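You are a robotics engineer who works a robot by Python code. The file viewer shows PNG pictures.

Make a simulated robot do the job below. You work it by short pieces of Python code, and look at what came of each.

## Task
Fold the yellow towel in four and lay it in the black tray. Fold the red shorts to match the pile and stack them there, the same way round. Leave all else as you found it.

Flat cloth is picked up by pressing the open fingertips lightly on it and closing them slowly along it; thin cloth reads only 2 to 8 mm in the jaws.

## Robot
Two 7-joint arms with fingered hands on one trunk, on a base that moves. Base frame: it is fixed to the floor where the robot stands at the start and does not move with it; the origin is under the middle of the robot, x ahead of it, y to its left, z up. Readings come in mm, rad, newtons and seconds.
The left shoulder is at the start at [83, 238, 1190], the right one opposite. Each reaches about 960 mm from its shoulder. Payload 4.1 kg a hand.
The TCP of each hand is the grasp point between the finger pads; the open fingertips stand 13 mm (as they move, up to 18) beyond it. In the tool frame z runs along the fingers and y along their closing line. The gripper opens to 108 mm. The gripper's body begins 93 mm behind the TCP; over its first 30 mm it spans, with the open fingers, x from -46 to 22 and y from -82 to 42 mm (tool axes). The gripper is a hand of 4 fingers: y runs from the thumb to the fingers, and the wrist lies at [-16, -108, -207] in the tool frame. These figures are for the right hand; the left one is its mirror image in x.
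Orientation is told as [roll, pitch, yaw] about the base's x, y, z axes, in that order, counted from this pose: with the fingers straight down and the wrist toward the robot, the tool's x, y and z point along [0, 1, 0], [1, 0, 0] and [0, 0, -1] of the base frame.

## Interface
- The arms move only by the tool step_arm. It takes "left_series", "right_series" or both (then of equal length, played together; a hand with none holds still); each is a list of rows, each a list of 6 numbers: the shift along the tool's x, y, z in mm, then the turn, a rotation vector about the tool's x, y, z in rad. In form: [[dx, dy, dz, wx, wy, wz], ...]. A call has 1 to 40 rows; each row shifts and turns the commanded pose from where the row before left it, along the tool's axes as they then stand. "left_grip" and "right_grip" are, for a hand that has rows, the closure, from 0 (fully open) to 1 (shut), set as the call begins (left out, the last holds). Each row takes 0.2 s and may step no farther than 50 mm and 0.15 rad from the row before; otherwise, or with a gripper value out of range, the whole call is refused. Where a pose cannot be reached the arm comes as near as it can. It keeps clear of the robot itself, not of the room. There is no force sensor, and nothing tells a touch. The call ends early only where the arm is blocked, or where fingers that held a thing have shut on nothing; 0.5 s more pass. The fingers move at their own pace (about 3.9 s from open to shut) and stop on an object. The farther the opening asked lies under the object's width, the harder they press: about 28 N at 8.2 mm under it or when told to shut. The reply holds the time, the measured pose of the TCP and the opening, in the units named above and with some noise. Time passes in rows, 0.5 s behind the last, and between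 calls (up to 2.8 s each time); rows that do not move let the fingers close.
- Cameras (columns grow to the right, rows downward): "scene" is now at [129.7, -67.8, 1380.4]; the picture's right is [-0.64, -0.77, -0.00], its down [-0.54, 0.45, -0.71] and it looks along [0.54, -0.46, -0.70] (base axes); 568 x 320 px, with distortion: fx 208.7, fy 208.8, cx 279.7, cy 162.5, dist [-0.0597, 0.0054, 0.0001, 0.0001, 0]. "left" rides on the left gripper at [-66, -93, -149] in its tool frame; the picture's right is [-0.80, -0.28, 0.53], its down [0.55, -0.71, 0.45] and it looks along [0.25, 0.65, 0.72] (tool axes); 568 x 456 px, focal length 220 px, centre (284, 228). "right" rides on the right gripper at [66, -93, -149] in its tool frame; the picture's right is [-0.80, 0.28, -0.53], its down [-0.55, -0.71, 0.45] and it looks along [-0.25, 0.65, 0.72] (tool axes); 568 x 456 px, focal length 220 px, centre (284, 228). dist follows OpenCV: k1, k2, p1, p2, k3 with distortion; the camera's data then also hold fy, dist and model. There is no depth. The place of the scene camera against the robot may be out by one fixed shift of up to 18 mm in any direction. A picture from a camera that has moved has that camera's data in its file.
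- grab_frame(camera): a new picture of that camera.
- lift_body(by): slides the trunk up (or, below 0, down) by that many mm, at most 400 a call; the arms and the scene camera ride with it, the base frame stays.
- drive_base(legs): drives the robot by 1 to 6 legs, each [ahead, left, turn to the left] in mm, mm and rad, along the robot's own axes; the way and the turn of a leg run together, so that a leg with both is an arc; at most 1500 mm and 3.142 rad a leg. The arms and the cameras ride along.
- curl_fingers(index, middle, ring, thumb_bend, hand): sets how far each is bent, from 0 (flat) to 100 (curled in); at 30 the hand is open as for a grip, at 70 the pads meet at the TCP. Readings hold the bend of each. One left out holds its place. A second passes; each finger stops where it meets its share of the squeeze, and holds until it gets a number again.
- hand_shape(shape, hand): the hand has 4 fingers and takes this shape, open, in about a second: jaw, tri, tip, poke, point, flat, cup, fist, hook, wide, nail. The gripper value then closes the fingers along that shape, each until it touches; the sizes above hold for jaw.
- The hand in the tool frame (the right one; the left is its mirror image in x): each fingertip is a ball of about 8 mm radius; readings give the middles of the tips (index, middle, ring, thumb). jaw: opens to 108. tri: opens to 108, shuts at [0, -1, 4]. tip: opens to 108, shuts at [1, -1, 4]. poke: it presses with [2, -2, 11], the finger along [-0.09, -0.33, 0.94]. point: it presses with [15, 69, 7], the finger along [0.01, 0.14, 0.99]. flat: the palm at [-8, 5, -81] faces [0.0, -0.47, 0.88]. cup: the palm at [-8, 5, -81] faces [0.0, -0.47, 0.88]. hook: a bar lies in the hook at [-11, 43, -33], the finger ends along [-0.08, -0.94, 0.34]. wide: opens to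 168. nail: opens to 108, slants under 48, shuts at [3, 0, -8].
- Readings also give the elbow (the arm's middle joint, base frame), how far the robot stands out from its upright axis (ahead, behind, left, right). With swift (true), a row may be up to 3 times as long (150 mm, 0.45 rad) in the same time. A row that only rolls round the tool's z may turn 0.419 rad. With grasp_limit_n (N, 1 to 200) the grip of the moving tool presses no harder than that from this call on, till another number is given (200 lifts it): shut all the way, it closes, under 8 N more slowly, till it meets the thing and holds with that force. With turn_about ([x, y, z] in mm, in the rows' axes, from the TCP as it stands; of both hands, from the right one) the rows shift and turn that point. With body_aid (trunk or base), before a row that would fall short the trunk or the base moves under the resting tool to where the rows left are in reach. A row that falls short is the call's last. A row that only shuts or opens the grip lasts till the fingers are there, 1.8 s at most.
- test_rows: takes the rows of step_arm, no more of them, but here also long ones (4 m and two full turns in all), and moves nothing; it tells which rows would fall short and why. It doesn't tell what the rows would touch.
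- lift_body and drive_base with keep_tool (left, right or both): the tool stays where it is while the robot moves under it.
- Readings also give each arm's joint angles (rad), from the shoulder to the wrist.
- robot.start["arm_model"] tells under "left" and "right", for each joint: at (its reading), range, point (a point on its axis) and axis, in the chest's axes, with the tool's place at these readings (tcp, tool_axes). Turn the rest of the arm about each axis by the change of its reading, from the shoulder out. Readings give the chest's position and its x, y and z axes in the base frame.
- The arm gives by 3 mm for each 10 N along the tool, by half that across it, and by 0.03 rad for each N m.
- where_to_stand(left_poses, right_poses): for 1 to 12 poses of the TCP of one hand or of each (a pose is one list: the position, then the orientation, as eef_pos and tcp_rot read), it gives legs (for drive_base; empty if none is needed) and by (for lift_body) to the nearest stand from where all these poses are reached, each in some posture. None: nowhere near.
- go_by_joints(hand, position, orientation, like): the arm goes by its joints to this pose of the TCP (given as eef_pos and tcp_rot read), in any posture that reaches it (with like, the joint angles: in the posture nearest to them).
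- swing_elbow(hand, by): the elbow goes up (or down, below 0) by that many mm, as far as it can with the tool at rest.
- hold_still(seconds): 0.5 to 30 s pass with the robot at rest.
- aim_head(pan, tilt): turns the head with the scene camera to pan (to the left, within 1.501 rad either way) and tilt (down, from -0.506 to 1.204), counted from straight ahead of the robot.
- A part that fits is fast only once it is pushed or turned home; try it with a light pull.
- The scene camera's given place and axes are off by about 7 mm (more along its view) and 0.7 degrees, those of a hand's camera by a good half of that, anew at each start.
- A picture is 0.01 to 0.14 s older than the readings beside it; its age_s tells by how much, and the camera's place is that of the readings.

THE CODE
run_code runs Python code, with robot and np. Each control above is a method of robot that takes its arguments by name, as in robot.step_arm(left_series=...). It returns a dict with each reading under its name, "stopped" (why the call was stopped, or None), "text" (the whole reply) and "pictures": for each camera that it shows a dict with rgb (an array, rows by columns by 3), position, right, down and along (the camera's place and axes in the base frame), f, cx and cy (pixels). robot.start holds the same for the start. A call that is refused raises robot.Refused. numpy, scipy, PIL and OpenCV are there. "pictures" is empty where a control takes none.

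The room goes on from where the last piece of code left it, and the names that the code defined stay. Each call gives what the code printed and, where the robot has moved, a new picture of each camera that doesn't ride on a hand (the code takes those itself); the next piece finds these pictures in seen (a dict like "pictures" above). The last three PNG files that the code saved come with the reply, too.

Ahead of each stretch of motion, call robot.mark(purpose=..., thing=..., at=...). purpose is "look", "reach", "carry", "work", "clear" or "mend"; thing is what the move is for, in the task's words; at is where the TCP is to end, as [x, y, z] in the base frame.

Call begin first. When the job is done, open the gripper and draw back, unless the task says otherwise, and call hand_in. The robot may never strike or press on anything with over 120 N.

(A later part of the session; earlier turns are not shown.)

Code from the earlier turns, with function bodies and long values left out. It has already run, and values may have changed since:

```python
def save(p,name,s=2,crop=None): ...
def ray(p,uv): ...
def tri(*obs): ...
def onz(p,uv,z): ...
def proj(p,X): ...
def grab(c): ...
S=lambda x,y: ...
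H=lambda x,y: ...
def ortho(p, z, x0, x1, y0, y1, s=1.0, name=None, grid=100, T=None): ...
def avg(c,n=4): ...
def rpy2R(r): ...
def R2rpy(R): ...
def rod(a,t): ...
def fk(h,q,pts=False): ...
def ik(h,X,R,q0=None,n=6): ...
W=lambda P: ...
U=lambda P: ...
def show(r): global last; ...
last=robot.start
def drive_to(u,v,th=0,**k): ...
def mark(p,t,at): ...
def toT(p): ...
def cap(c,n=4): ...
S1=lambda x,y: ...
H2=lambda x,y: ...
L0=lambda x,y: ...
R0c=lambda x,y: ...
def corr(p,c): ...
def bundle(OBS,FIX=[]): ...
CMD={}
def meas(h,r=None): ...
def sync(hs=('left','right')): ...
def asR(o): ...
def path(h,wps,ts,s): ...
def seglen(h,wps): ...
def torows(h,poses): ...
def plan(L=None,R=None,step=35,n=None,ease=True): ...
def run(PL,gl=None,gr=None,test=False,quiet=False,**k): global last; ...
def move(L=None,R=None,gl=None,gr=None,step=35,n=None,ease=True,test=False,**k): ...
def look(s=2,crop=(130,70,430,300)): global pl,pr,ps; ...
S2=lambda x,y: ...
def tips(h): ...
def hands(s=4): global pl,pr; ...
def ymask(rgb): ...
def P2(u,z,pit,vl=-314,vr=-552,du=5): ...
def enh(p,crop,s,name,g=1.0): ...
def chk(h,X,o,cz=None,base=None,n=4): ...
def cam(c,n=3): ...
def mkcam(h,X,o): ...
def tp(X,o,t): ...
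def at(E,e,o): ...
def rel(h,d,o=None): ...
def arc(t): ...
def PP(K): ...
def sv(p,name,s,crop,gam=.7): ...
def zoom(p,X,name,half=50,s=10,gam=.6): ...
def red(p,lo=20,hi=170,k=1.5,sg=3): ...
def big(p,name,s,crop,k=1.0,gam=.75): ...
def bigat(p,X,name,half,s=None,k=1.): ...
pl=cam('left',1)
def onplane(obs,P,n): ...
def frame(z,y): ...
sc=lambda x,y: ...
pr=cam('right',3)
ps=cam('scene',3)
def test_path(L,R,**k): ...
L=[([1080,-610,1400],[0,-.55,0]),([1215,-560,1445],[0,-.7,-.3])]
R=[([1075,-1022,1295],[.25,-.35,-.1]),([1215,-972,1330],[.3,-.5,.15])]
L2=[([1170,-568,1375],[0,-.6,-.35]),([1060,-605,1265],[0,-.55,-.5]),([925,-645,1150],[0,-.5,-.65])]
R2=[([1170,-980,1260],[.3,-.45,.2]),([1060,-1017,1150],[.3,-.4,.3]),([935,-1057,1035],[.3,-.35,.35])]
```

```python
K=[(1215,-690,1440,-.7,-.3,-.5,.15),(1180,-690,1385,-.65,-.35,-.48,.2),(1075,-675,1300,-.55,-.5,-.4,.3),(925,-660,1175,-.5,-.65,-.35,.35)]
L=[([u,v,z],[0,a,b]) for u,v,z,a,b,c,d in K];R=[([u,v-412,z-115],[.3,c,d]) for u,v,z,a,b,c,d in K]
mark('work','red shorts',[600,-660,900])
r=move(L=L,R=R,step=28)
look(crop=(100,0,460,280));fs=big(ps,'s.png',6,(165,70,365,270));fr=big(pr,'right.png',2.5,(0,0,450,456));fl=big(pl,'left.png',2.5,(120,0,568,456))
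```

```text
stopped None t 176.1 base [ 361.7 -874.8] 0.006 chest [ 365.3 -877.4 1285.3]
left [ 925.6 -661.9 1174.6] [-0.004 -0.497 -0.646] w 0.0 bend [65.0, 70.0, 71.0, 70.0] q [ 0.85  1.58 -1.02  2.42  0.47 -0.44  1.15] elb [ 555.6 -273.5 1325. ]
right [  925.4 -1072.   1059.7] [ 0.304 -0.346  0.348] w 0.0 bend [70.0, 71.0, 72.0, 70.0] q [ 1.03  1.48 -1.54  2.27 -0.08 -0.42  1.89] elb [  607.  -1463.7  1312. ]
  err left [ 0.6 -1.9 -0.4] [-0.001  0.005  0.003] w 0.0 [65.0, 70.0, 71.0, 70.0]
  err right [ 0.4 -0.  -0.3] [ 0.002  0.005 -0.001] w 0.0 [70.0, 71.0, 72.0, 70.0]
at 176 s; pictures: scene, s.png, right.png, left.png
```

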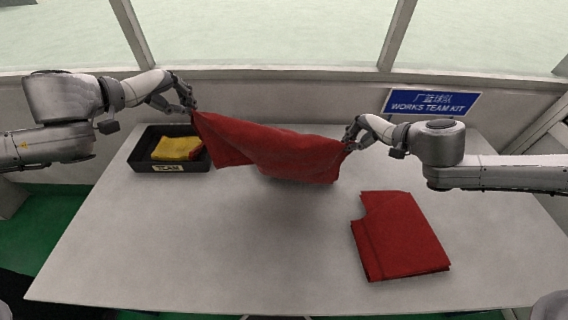

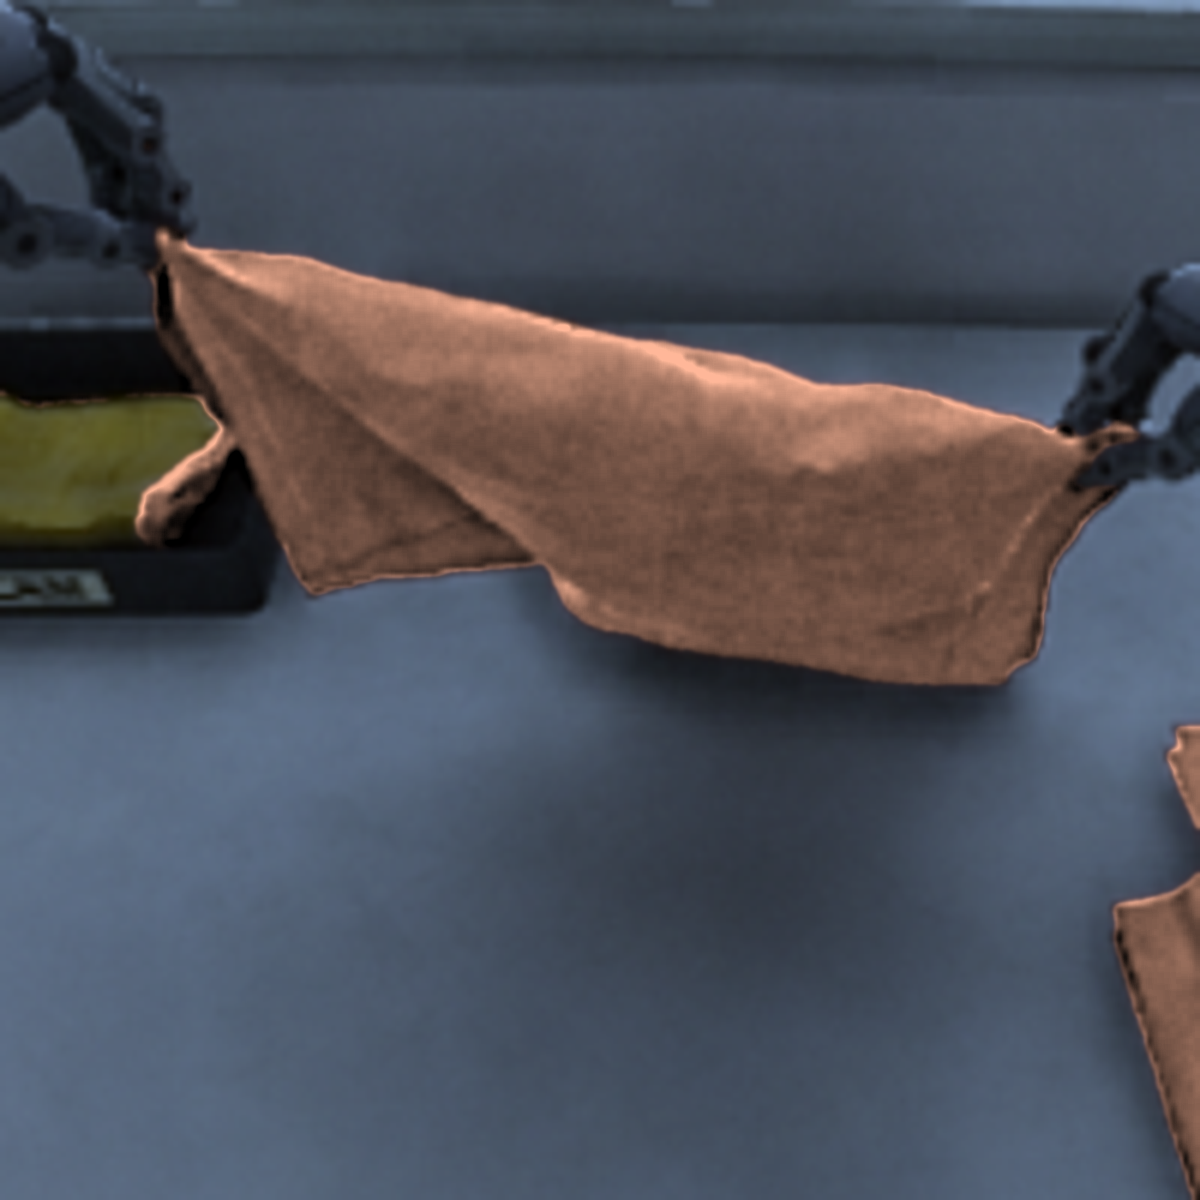

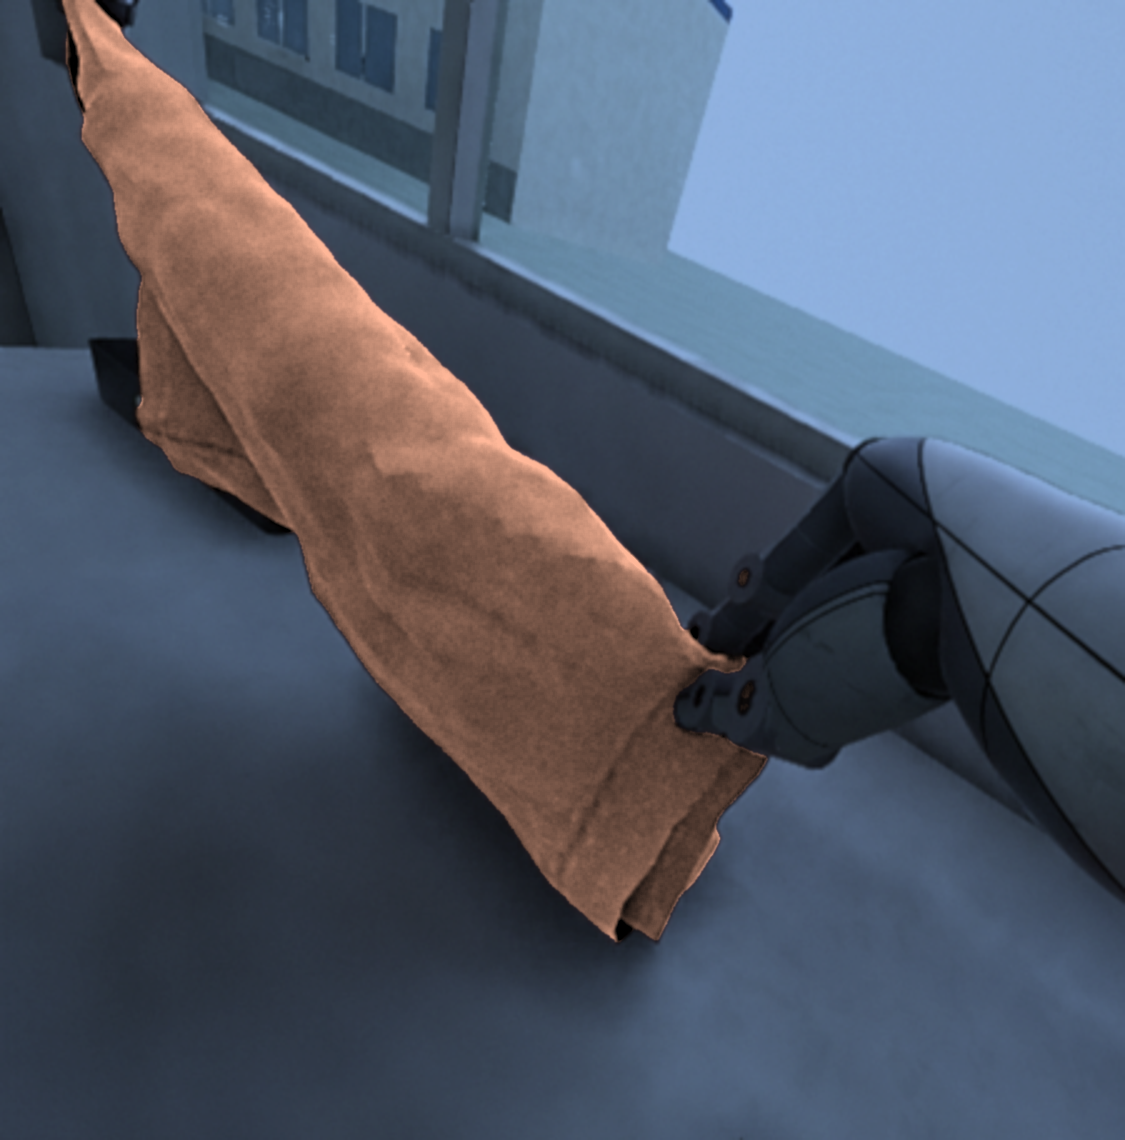

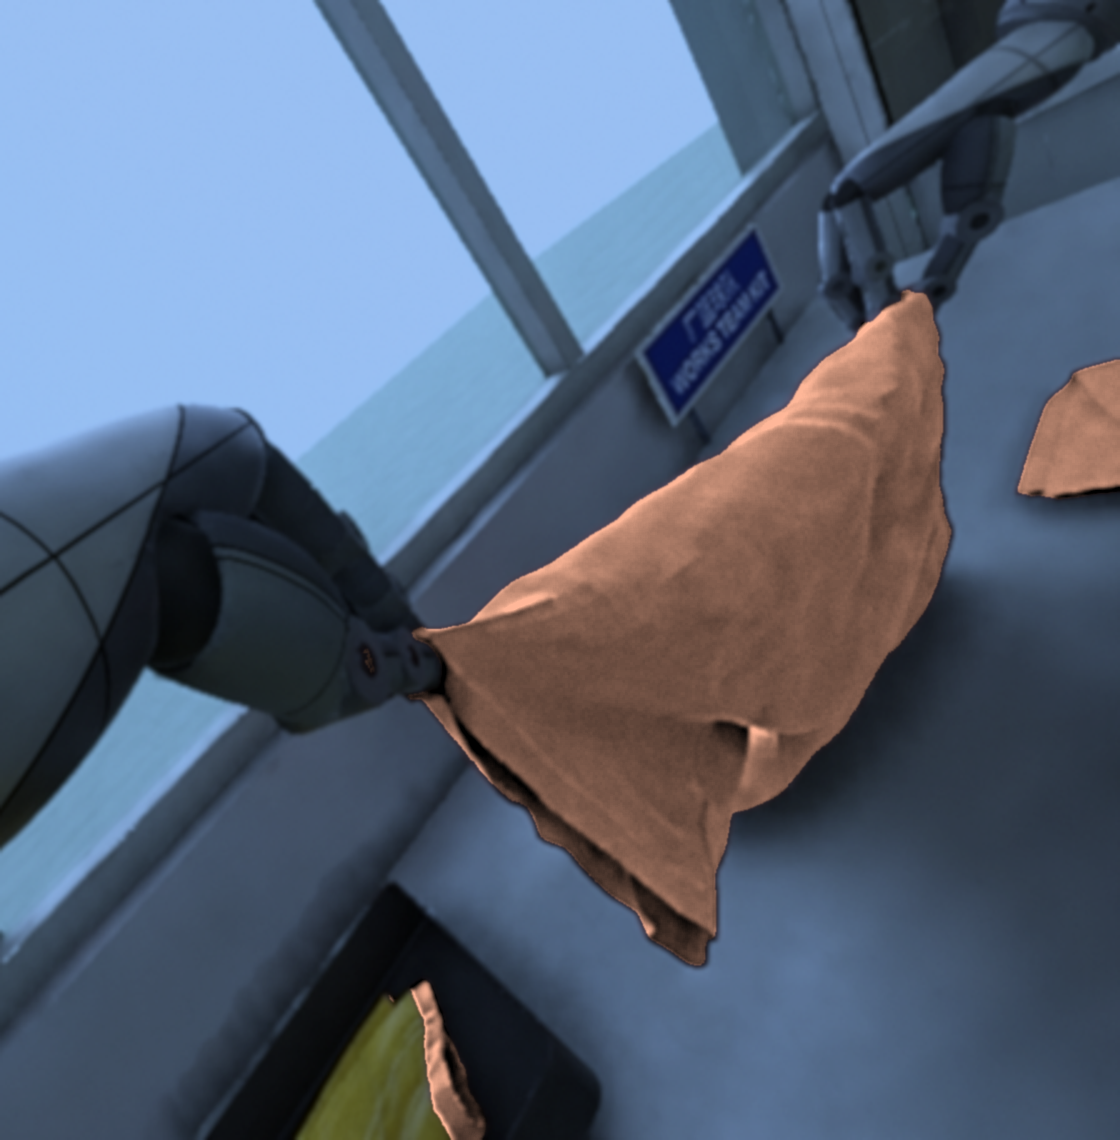

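```python
r=move(L=[([860,-660,1045],[0,-.5,-.6])],R=[([890,-1072,945],[.3,-.35,.35])],step=28,quiet=True)
r=drive_to(200,-878);sync()
L=[([640,-660,965],[0,-.5,-.6]),([580,-660,865],[0,-.5,-.6])];R=[([712,-1072,905],[.25,-.4,.3]),([690,-1072,850],[.2,-.45,.25])]
test_path(L,R)
r=move(L=L,R=R,step=25)
look(crop=(100,0,460,280));ortho(red(ps,k=1),812,500,1300,-1450,-500,1.4,'s.png',50);fr=big(pr,'right.png',2.5,(0,0,450,456));fl=big(pl,'left.png',2.5,(120,0,568,456))
```

```text
err left [-0.5 -1.9  0.5] [-0.001  0.002 -0.003] w 0.0 [65.0, 70.0, 71.0, 70.0]
  err right [-0.3  0.6 -0.3] [ 0.002  0.005 -0.001] w 0.0 [70.0, 71.0, 72.0, 70.0]
stopped None t 181.1 base [ 198.8 -881.4] 0.003 chest [ 200.7 -880.8 1285.9]
left [ 697.5 -668.4 1045. ] [-0.004 -0.497 -0.6  ] w 0.0 bend [65.0, 70.0, 71.0, 70.0] q [ 0.3   1.4  -0.87  2.44 -0.11 -0.52  1.3 ] elb [ 349.3 -272.1 1214. ]
right [  724.9 -1078.9   944.7] [ 0.3   -0.351  0.341] w 0.0 bend [70.0, 71.0, 72.0, 70.0] q [ 0.64  1.33 -1.38  2.14 -0.45 -0.42  2.  ] elb [  419.4 -1468.3  1215. ]
every row is in reach
left fingertips at the last pose, as now bent (base frame): [[517.0, -728.0, 867.0], [521.0, -715.0, 865.0], [529.0, -699.0, 866.0], [507.0, -720.0, 863.0]]
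right fingertips at the last pose, as now bent (base frame): [[575.0, -1127.0, 849.0], [580.0, -1145.0, 845.0], [581.0, -1163.0, 844.0], [568.0, -1137.0, 843.0]]
stopped None t 184.2 base [ 198.9 -881.4] 0.003 chest [ 199.  -880.9 1285.9]
left [ 579.6 -659.9  865.7] [-0.002 -0.499 -0.6  ] w 0.0 bend [65.0, 70.0, 71.0, 70.0] q [-0.35  1.01 -0.66  2.19 -0.65 -0.22  1.21] elb [ 176.4 -330.4 1077. ]
right [  689.6 -1072.1   850.1] [ 0.201 -0.45   0.246] w 0.0 bend [70.0, 71.0, 72.0, 70.0] q [ 0.36  1.13 -1.32  2.02 -0.81 -0.67  2.06] elb [  383.8 -1444.8  1116. ]
  err left [-0.4  0.1  0.7] [-0.001  0.002 -0.001] w 0.0 [65.0, 70.0, 71.0, 70.0]
  err right [-0.4 -0.1  0.1] [ 0.001  0.    -0.004] w 0.0 [70.0, 71.0, 72.0, 70.0]
at 184 s; pictures: scene, s.png, right.png, left.png
```

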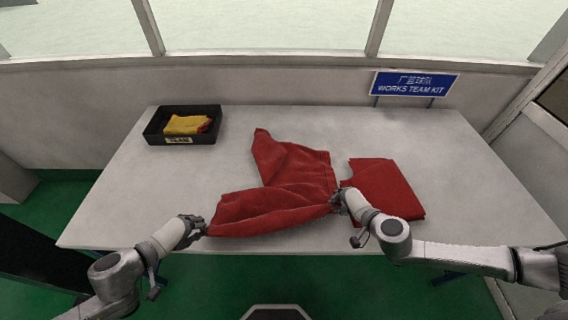

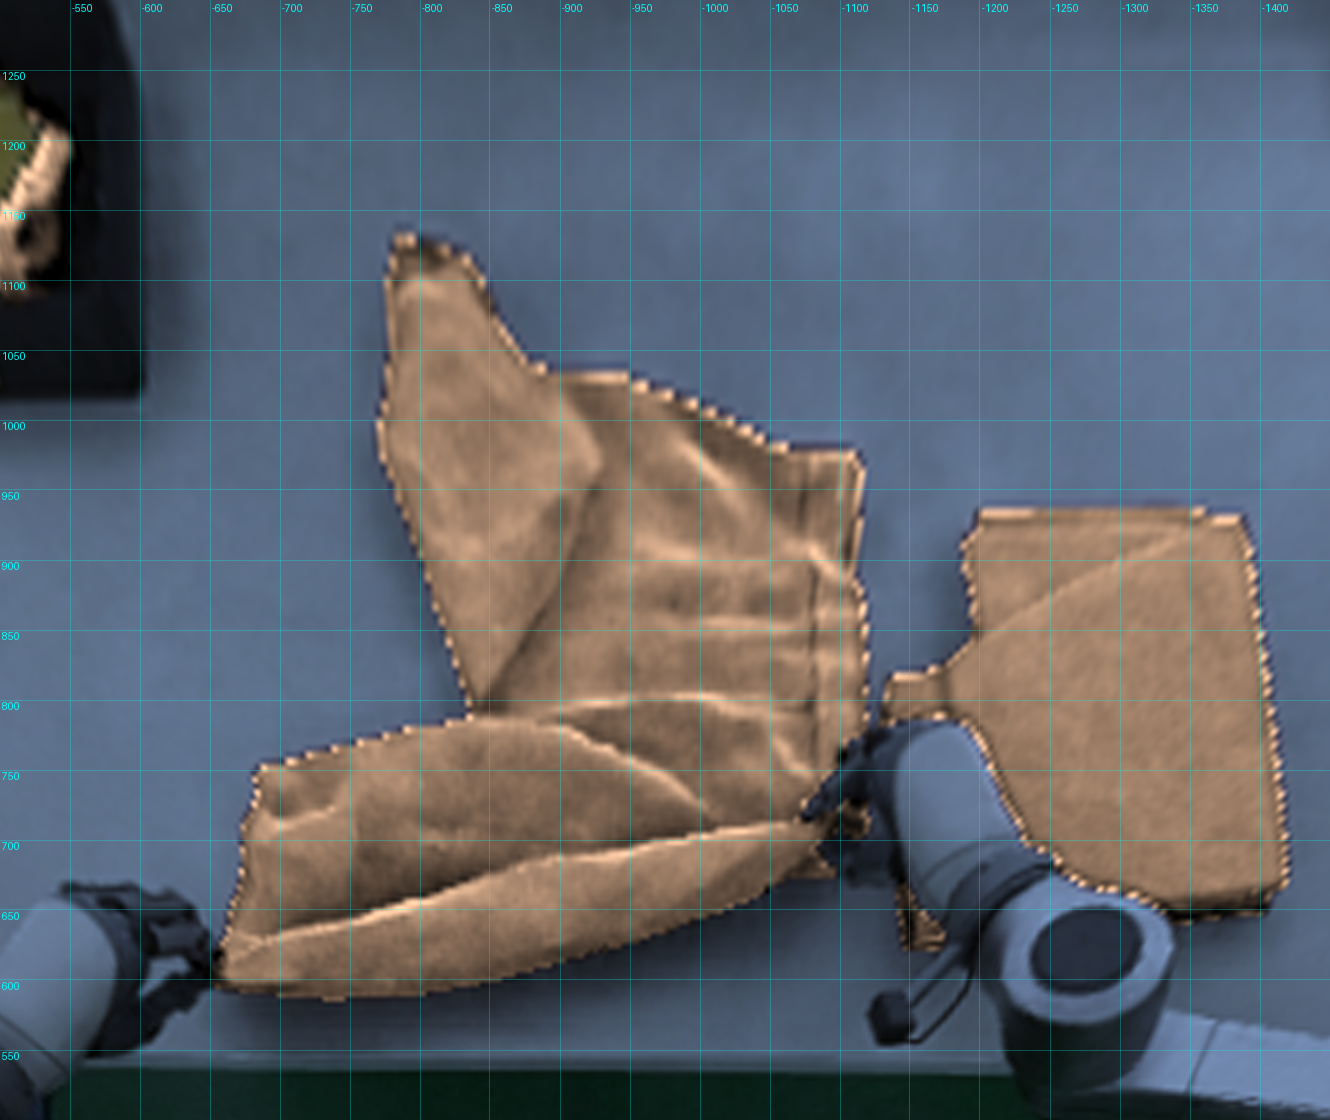

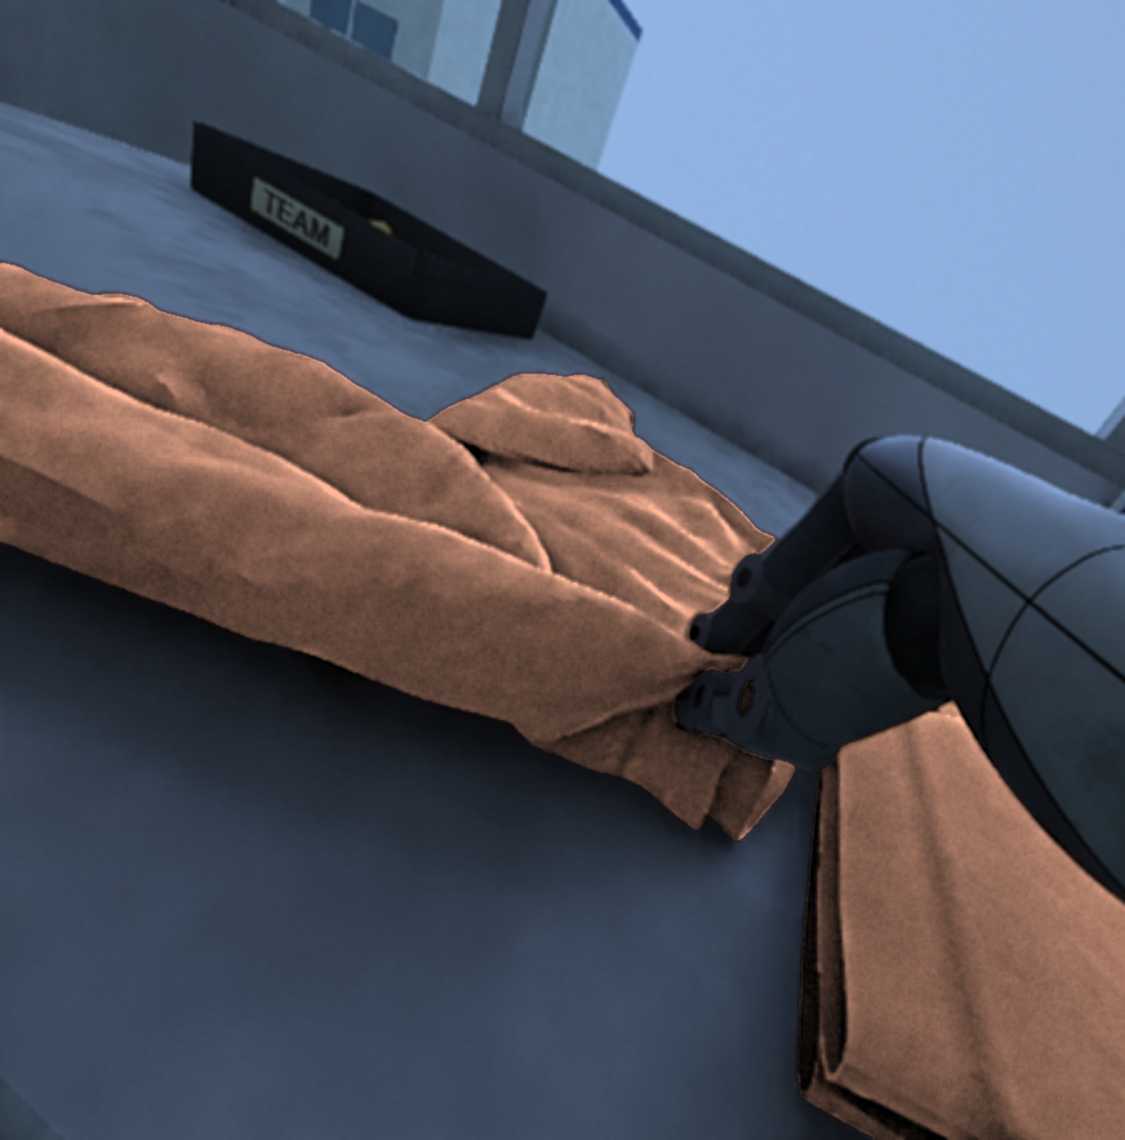

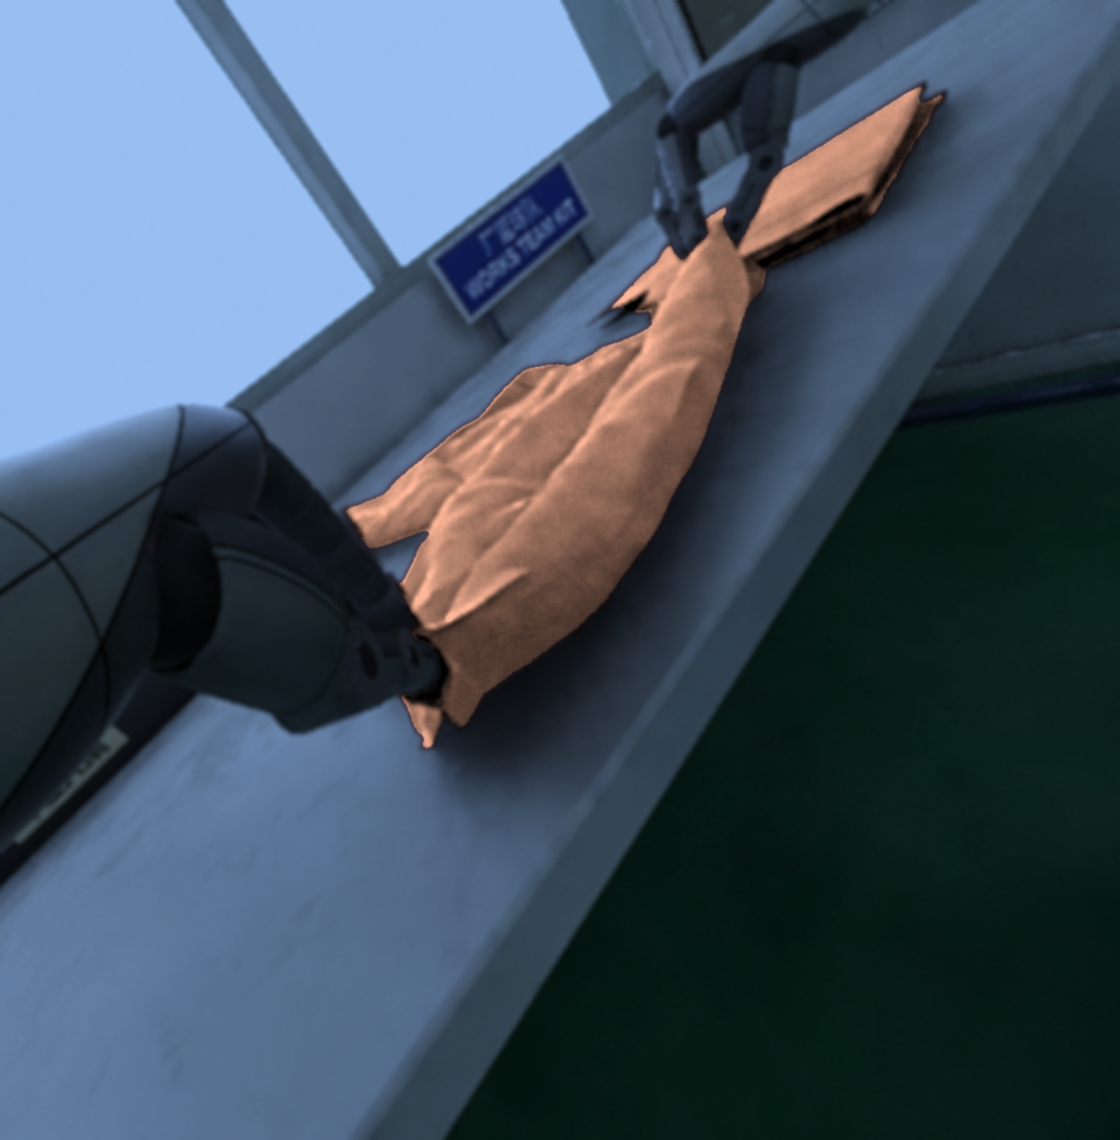

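```python
fs=big(ps,'s.png',10,(240,115,345,200))
print(tri(fr(652,468),(ps,proj(ps,np.array([965,-929,812.])))))
for yw in [-1.0,-1.3,-1.57]:
    test_path([([552,-660,826],[0,-.5,-.6]),([560,-650,920],[0,-.3,-.6]),([900,-860,930],[0,0,yw]),([955,-905,820],[0,0,yw])],None)
```

```text
(array([ 956.2, -928.7,  821.6]), [0.3, 0.3])
every row is in reach
left fingertips at the last pose, as now bent (base frame): [[859.0, -1013.0, 816.0], [869.0, -1002.0, 817.0], [882.0, -991.0, 820.0], [853.0, -1001.0, 819.0]]
every row is in reach
left fingertips at the last pose, as now bent (base frame): [[855.0, -1013.0, 816.0], [867.0, -1006.0, 817.0], [883.0, -999.0, 820.0], [853.0, -1000.0, 819.0]]
left hand would fall short: row 21, 22 (row 21: the arm is stretched; short by 20.0 mm and 0.0 rad; the last pose is in reach with the trunk moved by -100.0 mm; with body_aid the robot looks for a place from which the rows are in reach)
left fingertips at the last pose, as now bent (base frame): [[852.0, -1012.0, 816.0], [865.0, -1008.0, 817.0], [883.0, -1006.0, 820.0], [853.0, -999.0, 819.0]]
at 184 s; pictures: scene, s.png
```

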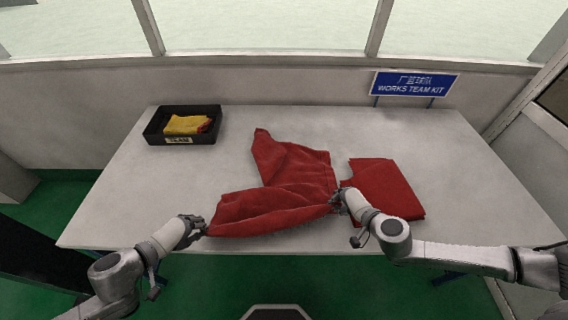

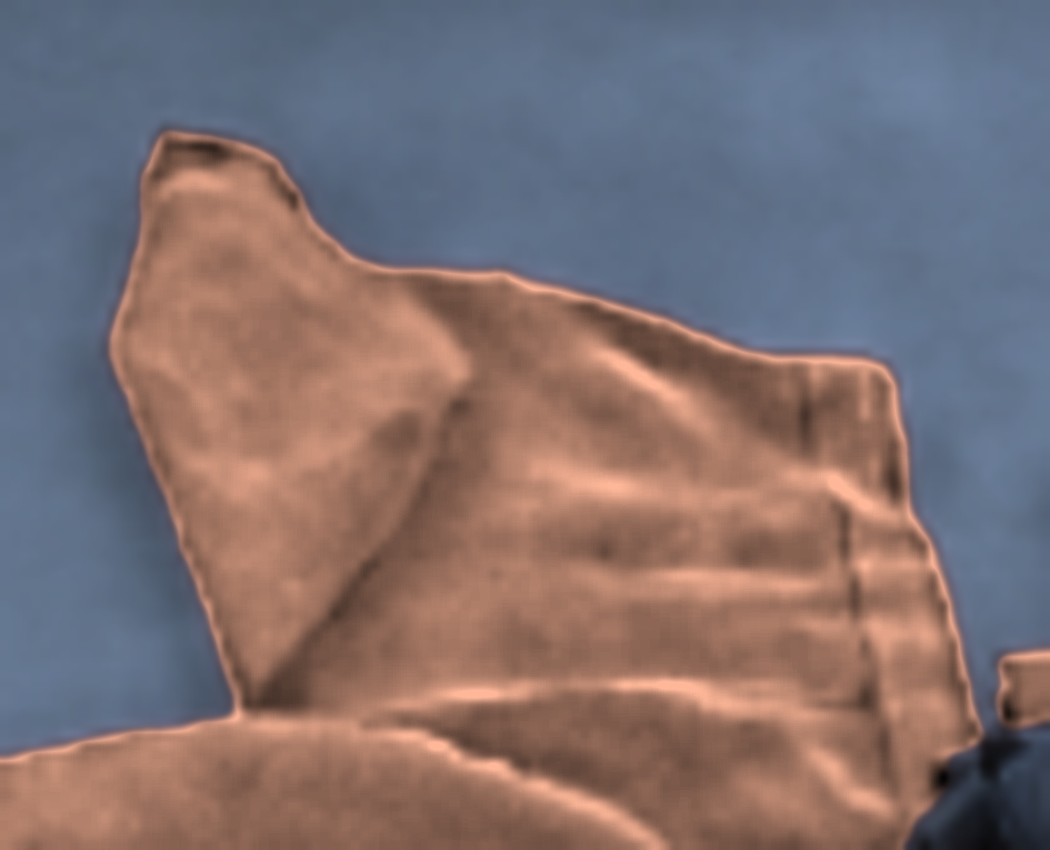

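```python
r=move(L=[([552,-656,828],[0,-.4,-.6])],R=[([655,-1070,840],[.2,-.4,.25])],n=3,ease=False,quiet=True)
mark('mend','red shorts',[945,-895,875])
r=move(L=[([535,-640,838],[0,-.4,-.6])],n=5,gl=.5,quiet=True)
r=move(L=[([520,-610,865],[0,-.35,-.65]),([600,-640,940],[0,-.25,-.7]),([870,-840,935],[0,0,-1.15]),([945,-895,880],[0,0,-1.25])],step=42)
look(crop=(100,0,460,280));ortho(red(ps,k=1),812,500,1300,-1450,-500,1.4,'s.png',50);fr=big(pr,'right.png',2.5,(0,0,450,456));fl=big(pl,'left.png',2.5,(120,0,568,456))
```

```text
err left [ 0.  -0.6  1.2] [-0.001 -0.001  0.001] w 0.0 [65.0, 70.0, 71.0, 70.0]
  err right [-0.5  0.2  0.2] [ 0.002 -0.001  0.003] w 0.0 [70.0, 71.0, 72.0, 70.0]
  err left [-0.5 -0.7  0.5] [-0.001 -0.001 -0.   ] w 53.7 [50.0, 50.0, 50.0, 50.0]
stopped None t 192.0 base [ 198.9 -881.4] 0.003 chest [ 201.8 -882.4 1283.6]
left [ 945.4 -894.8  880.7] [ 0.003 -0.002 -1.246] w 53.7 bend [50.0, 50.0, 50.0, 50.0] q [ 1.33  0.43 -1.52  1.08  1.87 -0.64 -0.55] elb [ 660.4 -602.4 1220. ]
right [  654.4 -1070.5   840. ] [ 0.204 -0.402  0.253] w 0.0 bend [70.0, 71.0, 72.0, 70.0] q [ 0.32  1.14 -1.36  2.09 -0.8  -0.71  2.01] elb [  369.3 -1450.4  1114. ]
  err left [0.4 0.2 0.7] [-0.001 -0.003  0.004] w 53.7 [50.0, 50.0, 50.0, 50.0]
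at 192 s; pictures: scene, s.png, right.png, left.png
```

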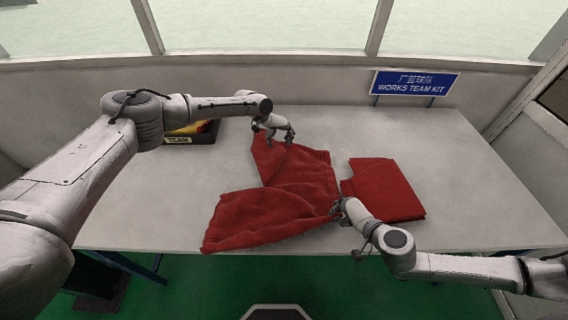

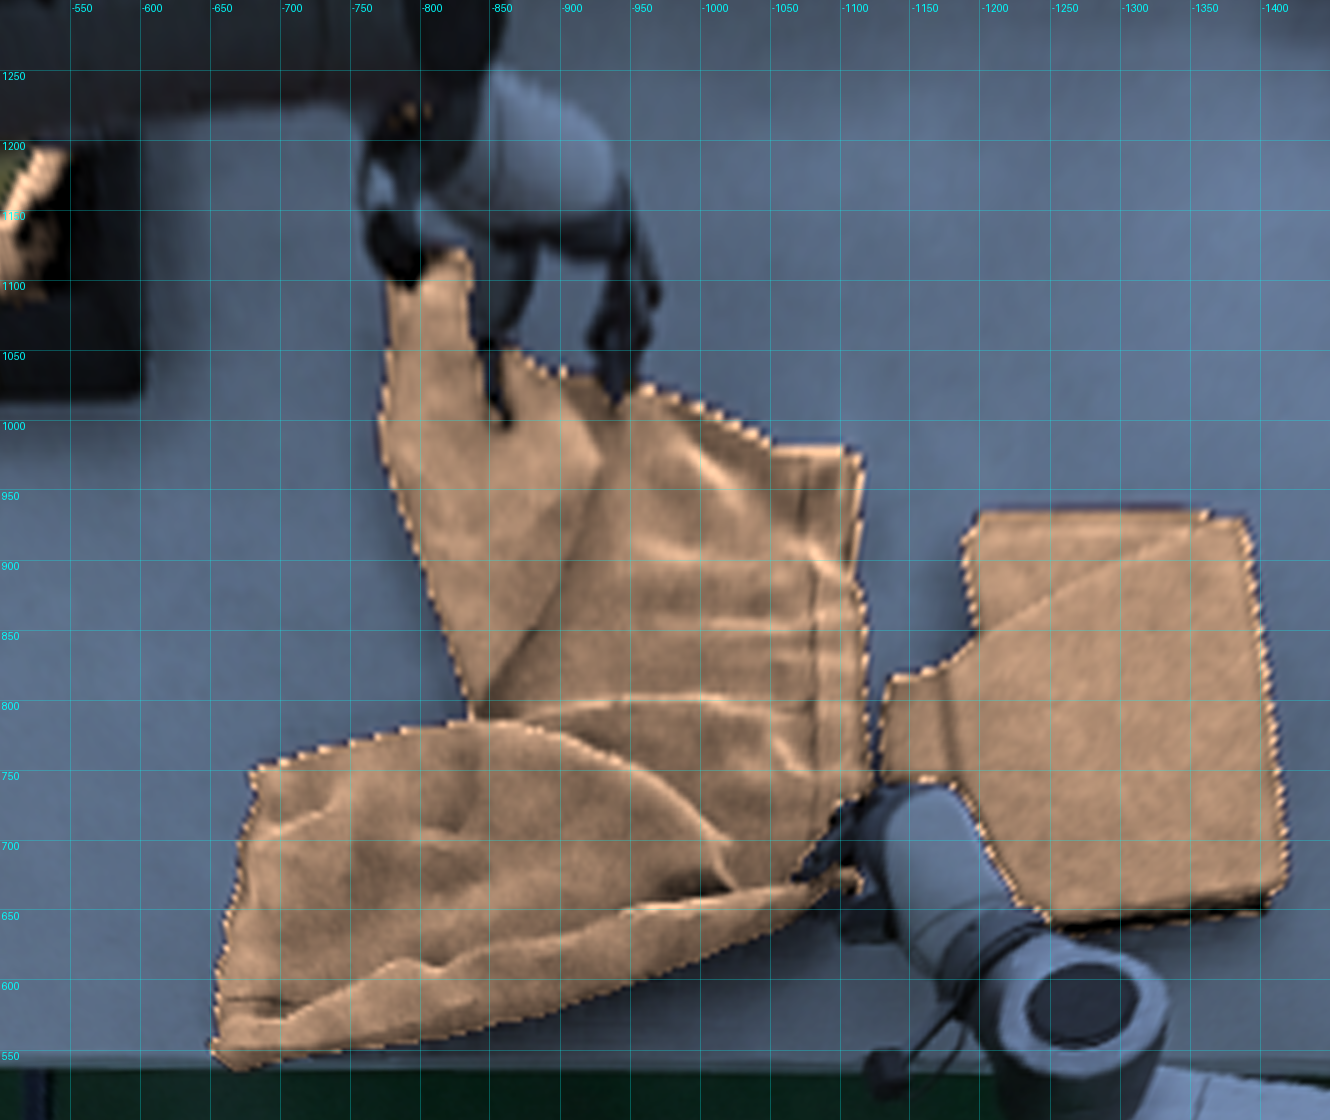

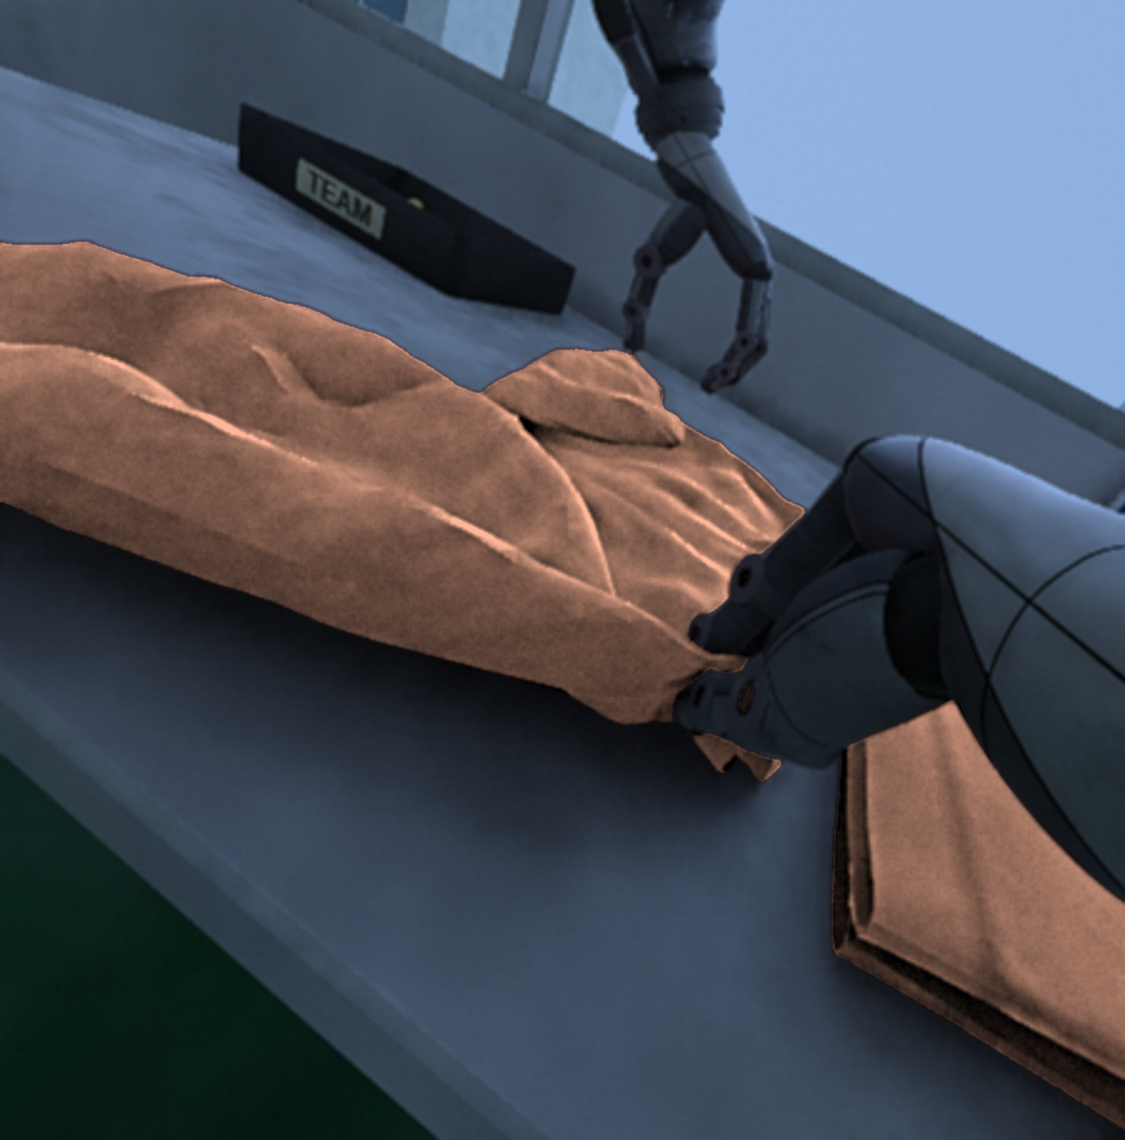

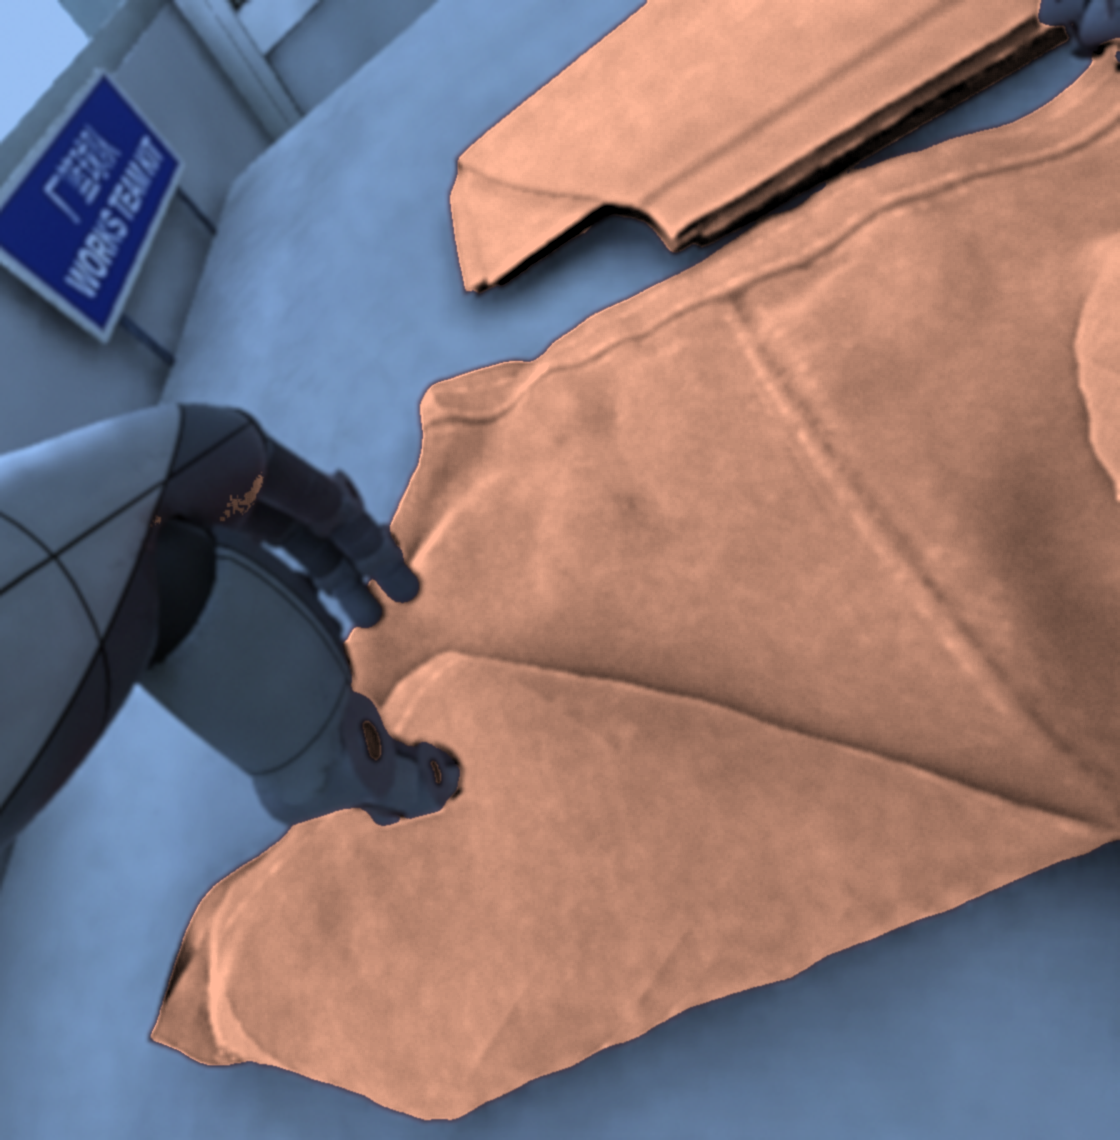

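```python
look()
print(CMD)
```

```text
{'left': (array([ 945., -895.,  880.]), array([[ 0.94898462,  0.31532236,  0.        ],
       [ 0.31532236, -0.94898462,  0.        ],
       [ 0.        ,  0.        , -1.        ]])), 'right': (array([  655., -1070.,   840.]), array([[-0.31743273,  0.89242744,  0.32063957],
       [ 0.93045815,  0.22787414,  0.28691636],
       [ 0.18298657,  0.38941834, -0.9027011 ]]))}
at 192 s; pictures: s.png, left.png, right.png
```

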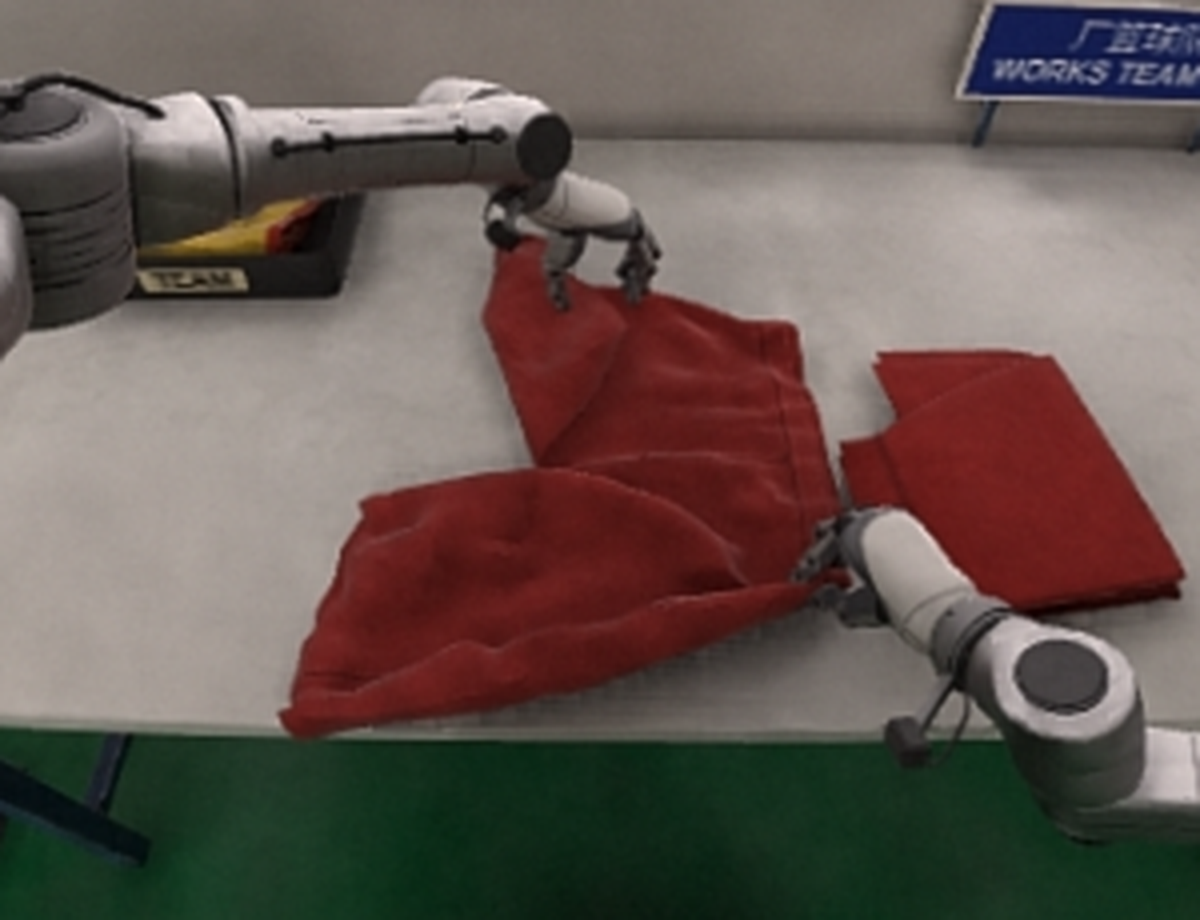

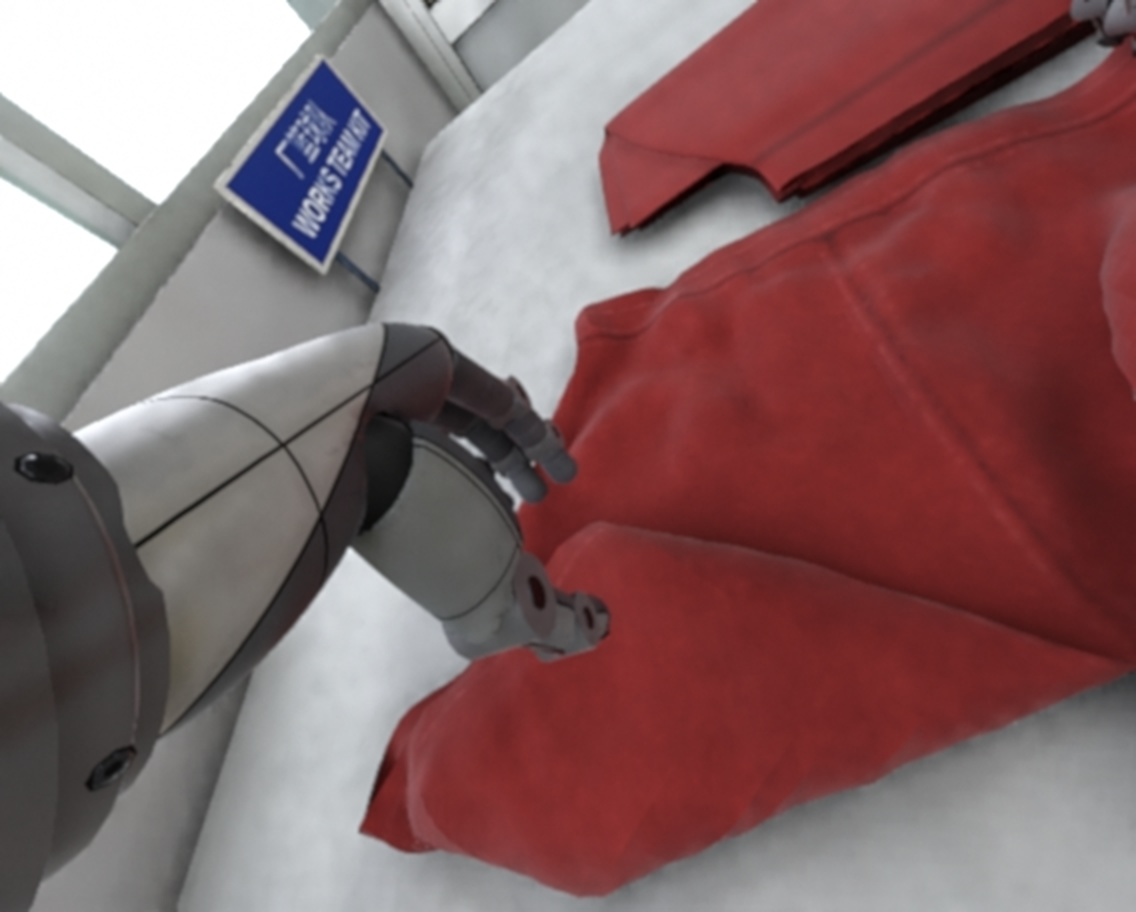

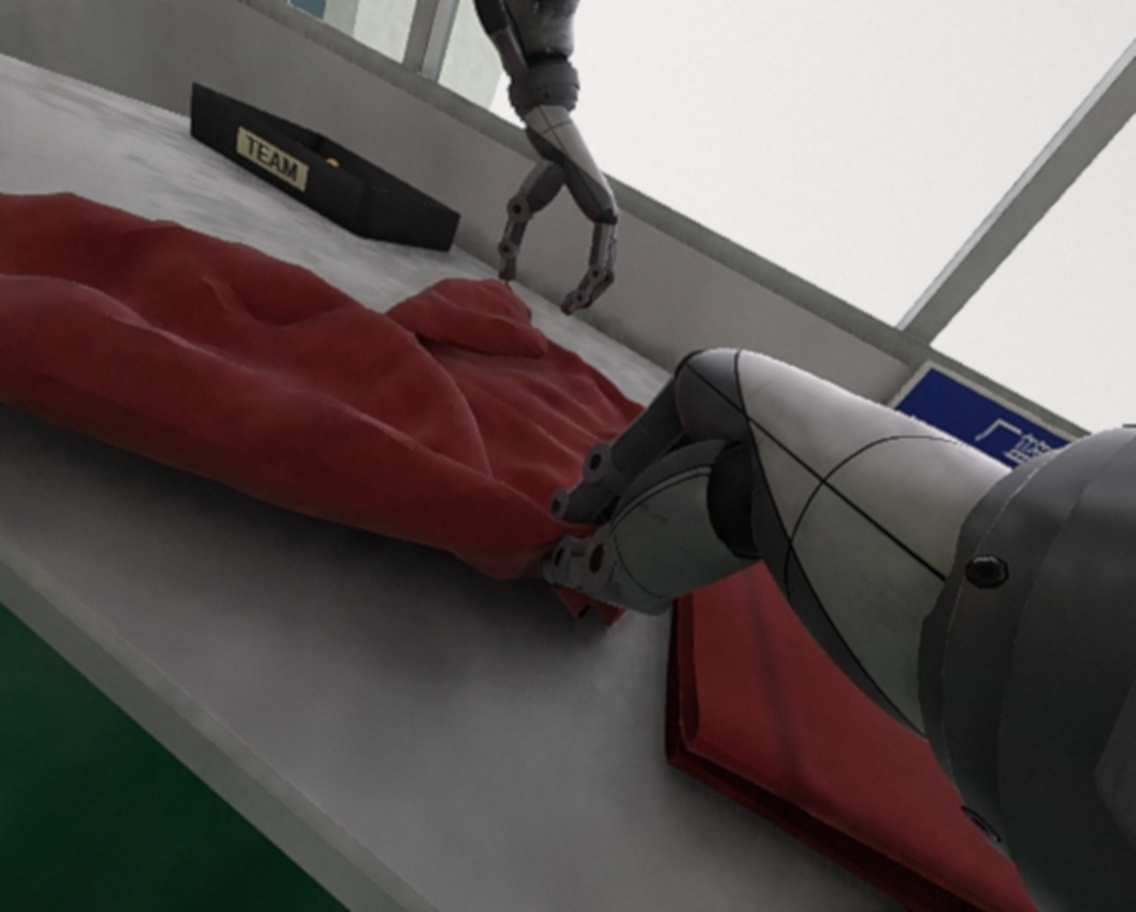

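```python
fl=big(pl,'left.png',3,(160,150,568,456))
fr=big(pr,'right.png',8,(170,110,330,230))
ortho(red(ps,k=1),815,500,1300,-1450,-500,1.4,'s.png',50)
print(tips('left'))
print(last['text'])
```

```text
[[ 947.4 -929.9  876.9]
 [ 965.8 -925.5  876.8]
 [ 984.1 -918.9  879.6]
 [ 937.1 -861.3  877.6]]
t: 192.0
left_eef_pos: [846.9, -988.5, 880.7]
left_tcp_rot: [0.003, -0.002, -1.351]
left_width: 53.7
left_shape: jaw
left_bend: [50.0, 50.0, 50.0, 50.0]
left_fingertips: [[-9.3, 33.9, 3.8], [9.5, 35.6, 4.0], [29.0, 35.2, 1.3], [2.8, -34.4, 3.0]]
left_joint angles: [1.333, 0.428, -1.518, 1.075, 1.868, -0.639, -0.545]
left_elbow: [594.0, -668.0, 1220.0]
right_eef_pos: [539.2, -1132.9, 840.0]
right_tcp_rot: [0.204, -0.402, 0.148]
right_width: 0.0
right_shape: jaw
right_bend: [70.0, 71.0, 72.0, 70.0]
right_fingertips: [[10.2, 1.6, 3.6], [-9.2, 2.4, 5.5], [-26.9, 0.2, 0.8], [0.9, -9.7, 4.1]]
right_joint angles: [0.323, 1.145, -1.356, 2.087, -0.796, -0.707, 2.014]
right_elbow: [216.0, -1481.0, 1114.0]
left joints allow a turn about the tool's z of: [0.349, 0.0]
trunk travel left (down, up): [-793.0, 147.0]
robot x, y, heading: [105.9, -897.3, -0.101]
stands out: [810.0, 290.0, 360.0, 640.0]
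chest position: [108.7, -898.6, 1283.6]
chest axes: [[0.9948, -0.1017, -0.0039], [0.1017, 0.9948, 0.0012], [0.0038, -0.0016, 1.0]]
head pan, tilt: [-0.002, 0.848]
at 192 s; pictures: left.png, right.png, s.png
```

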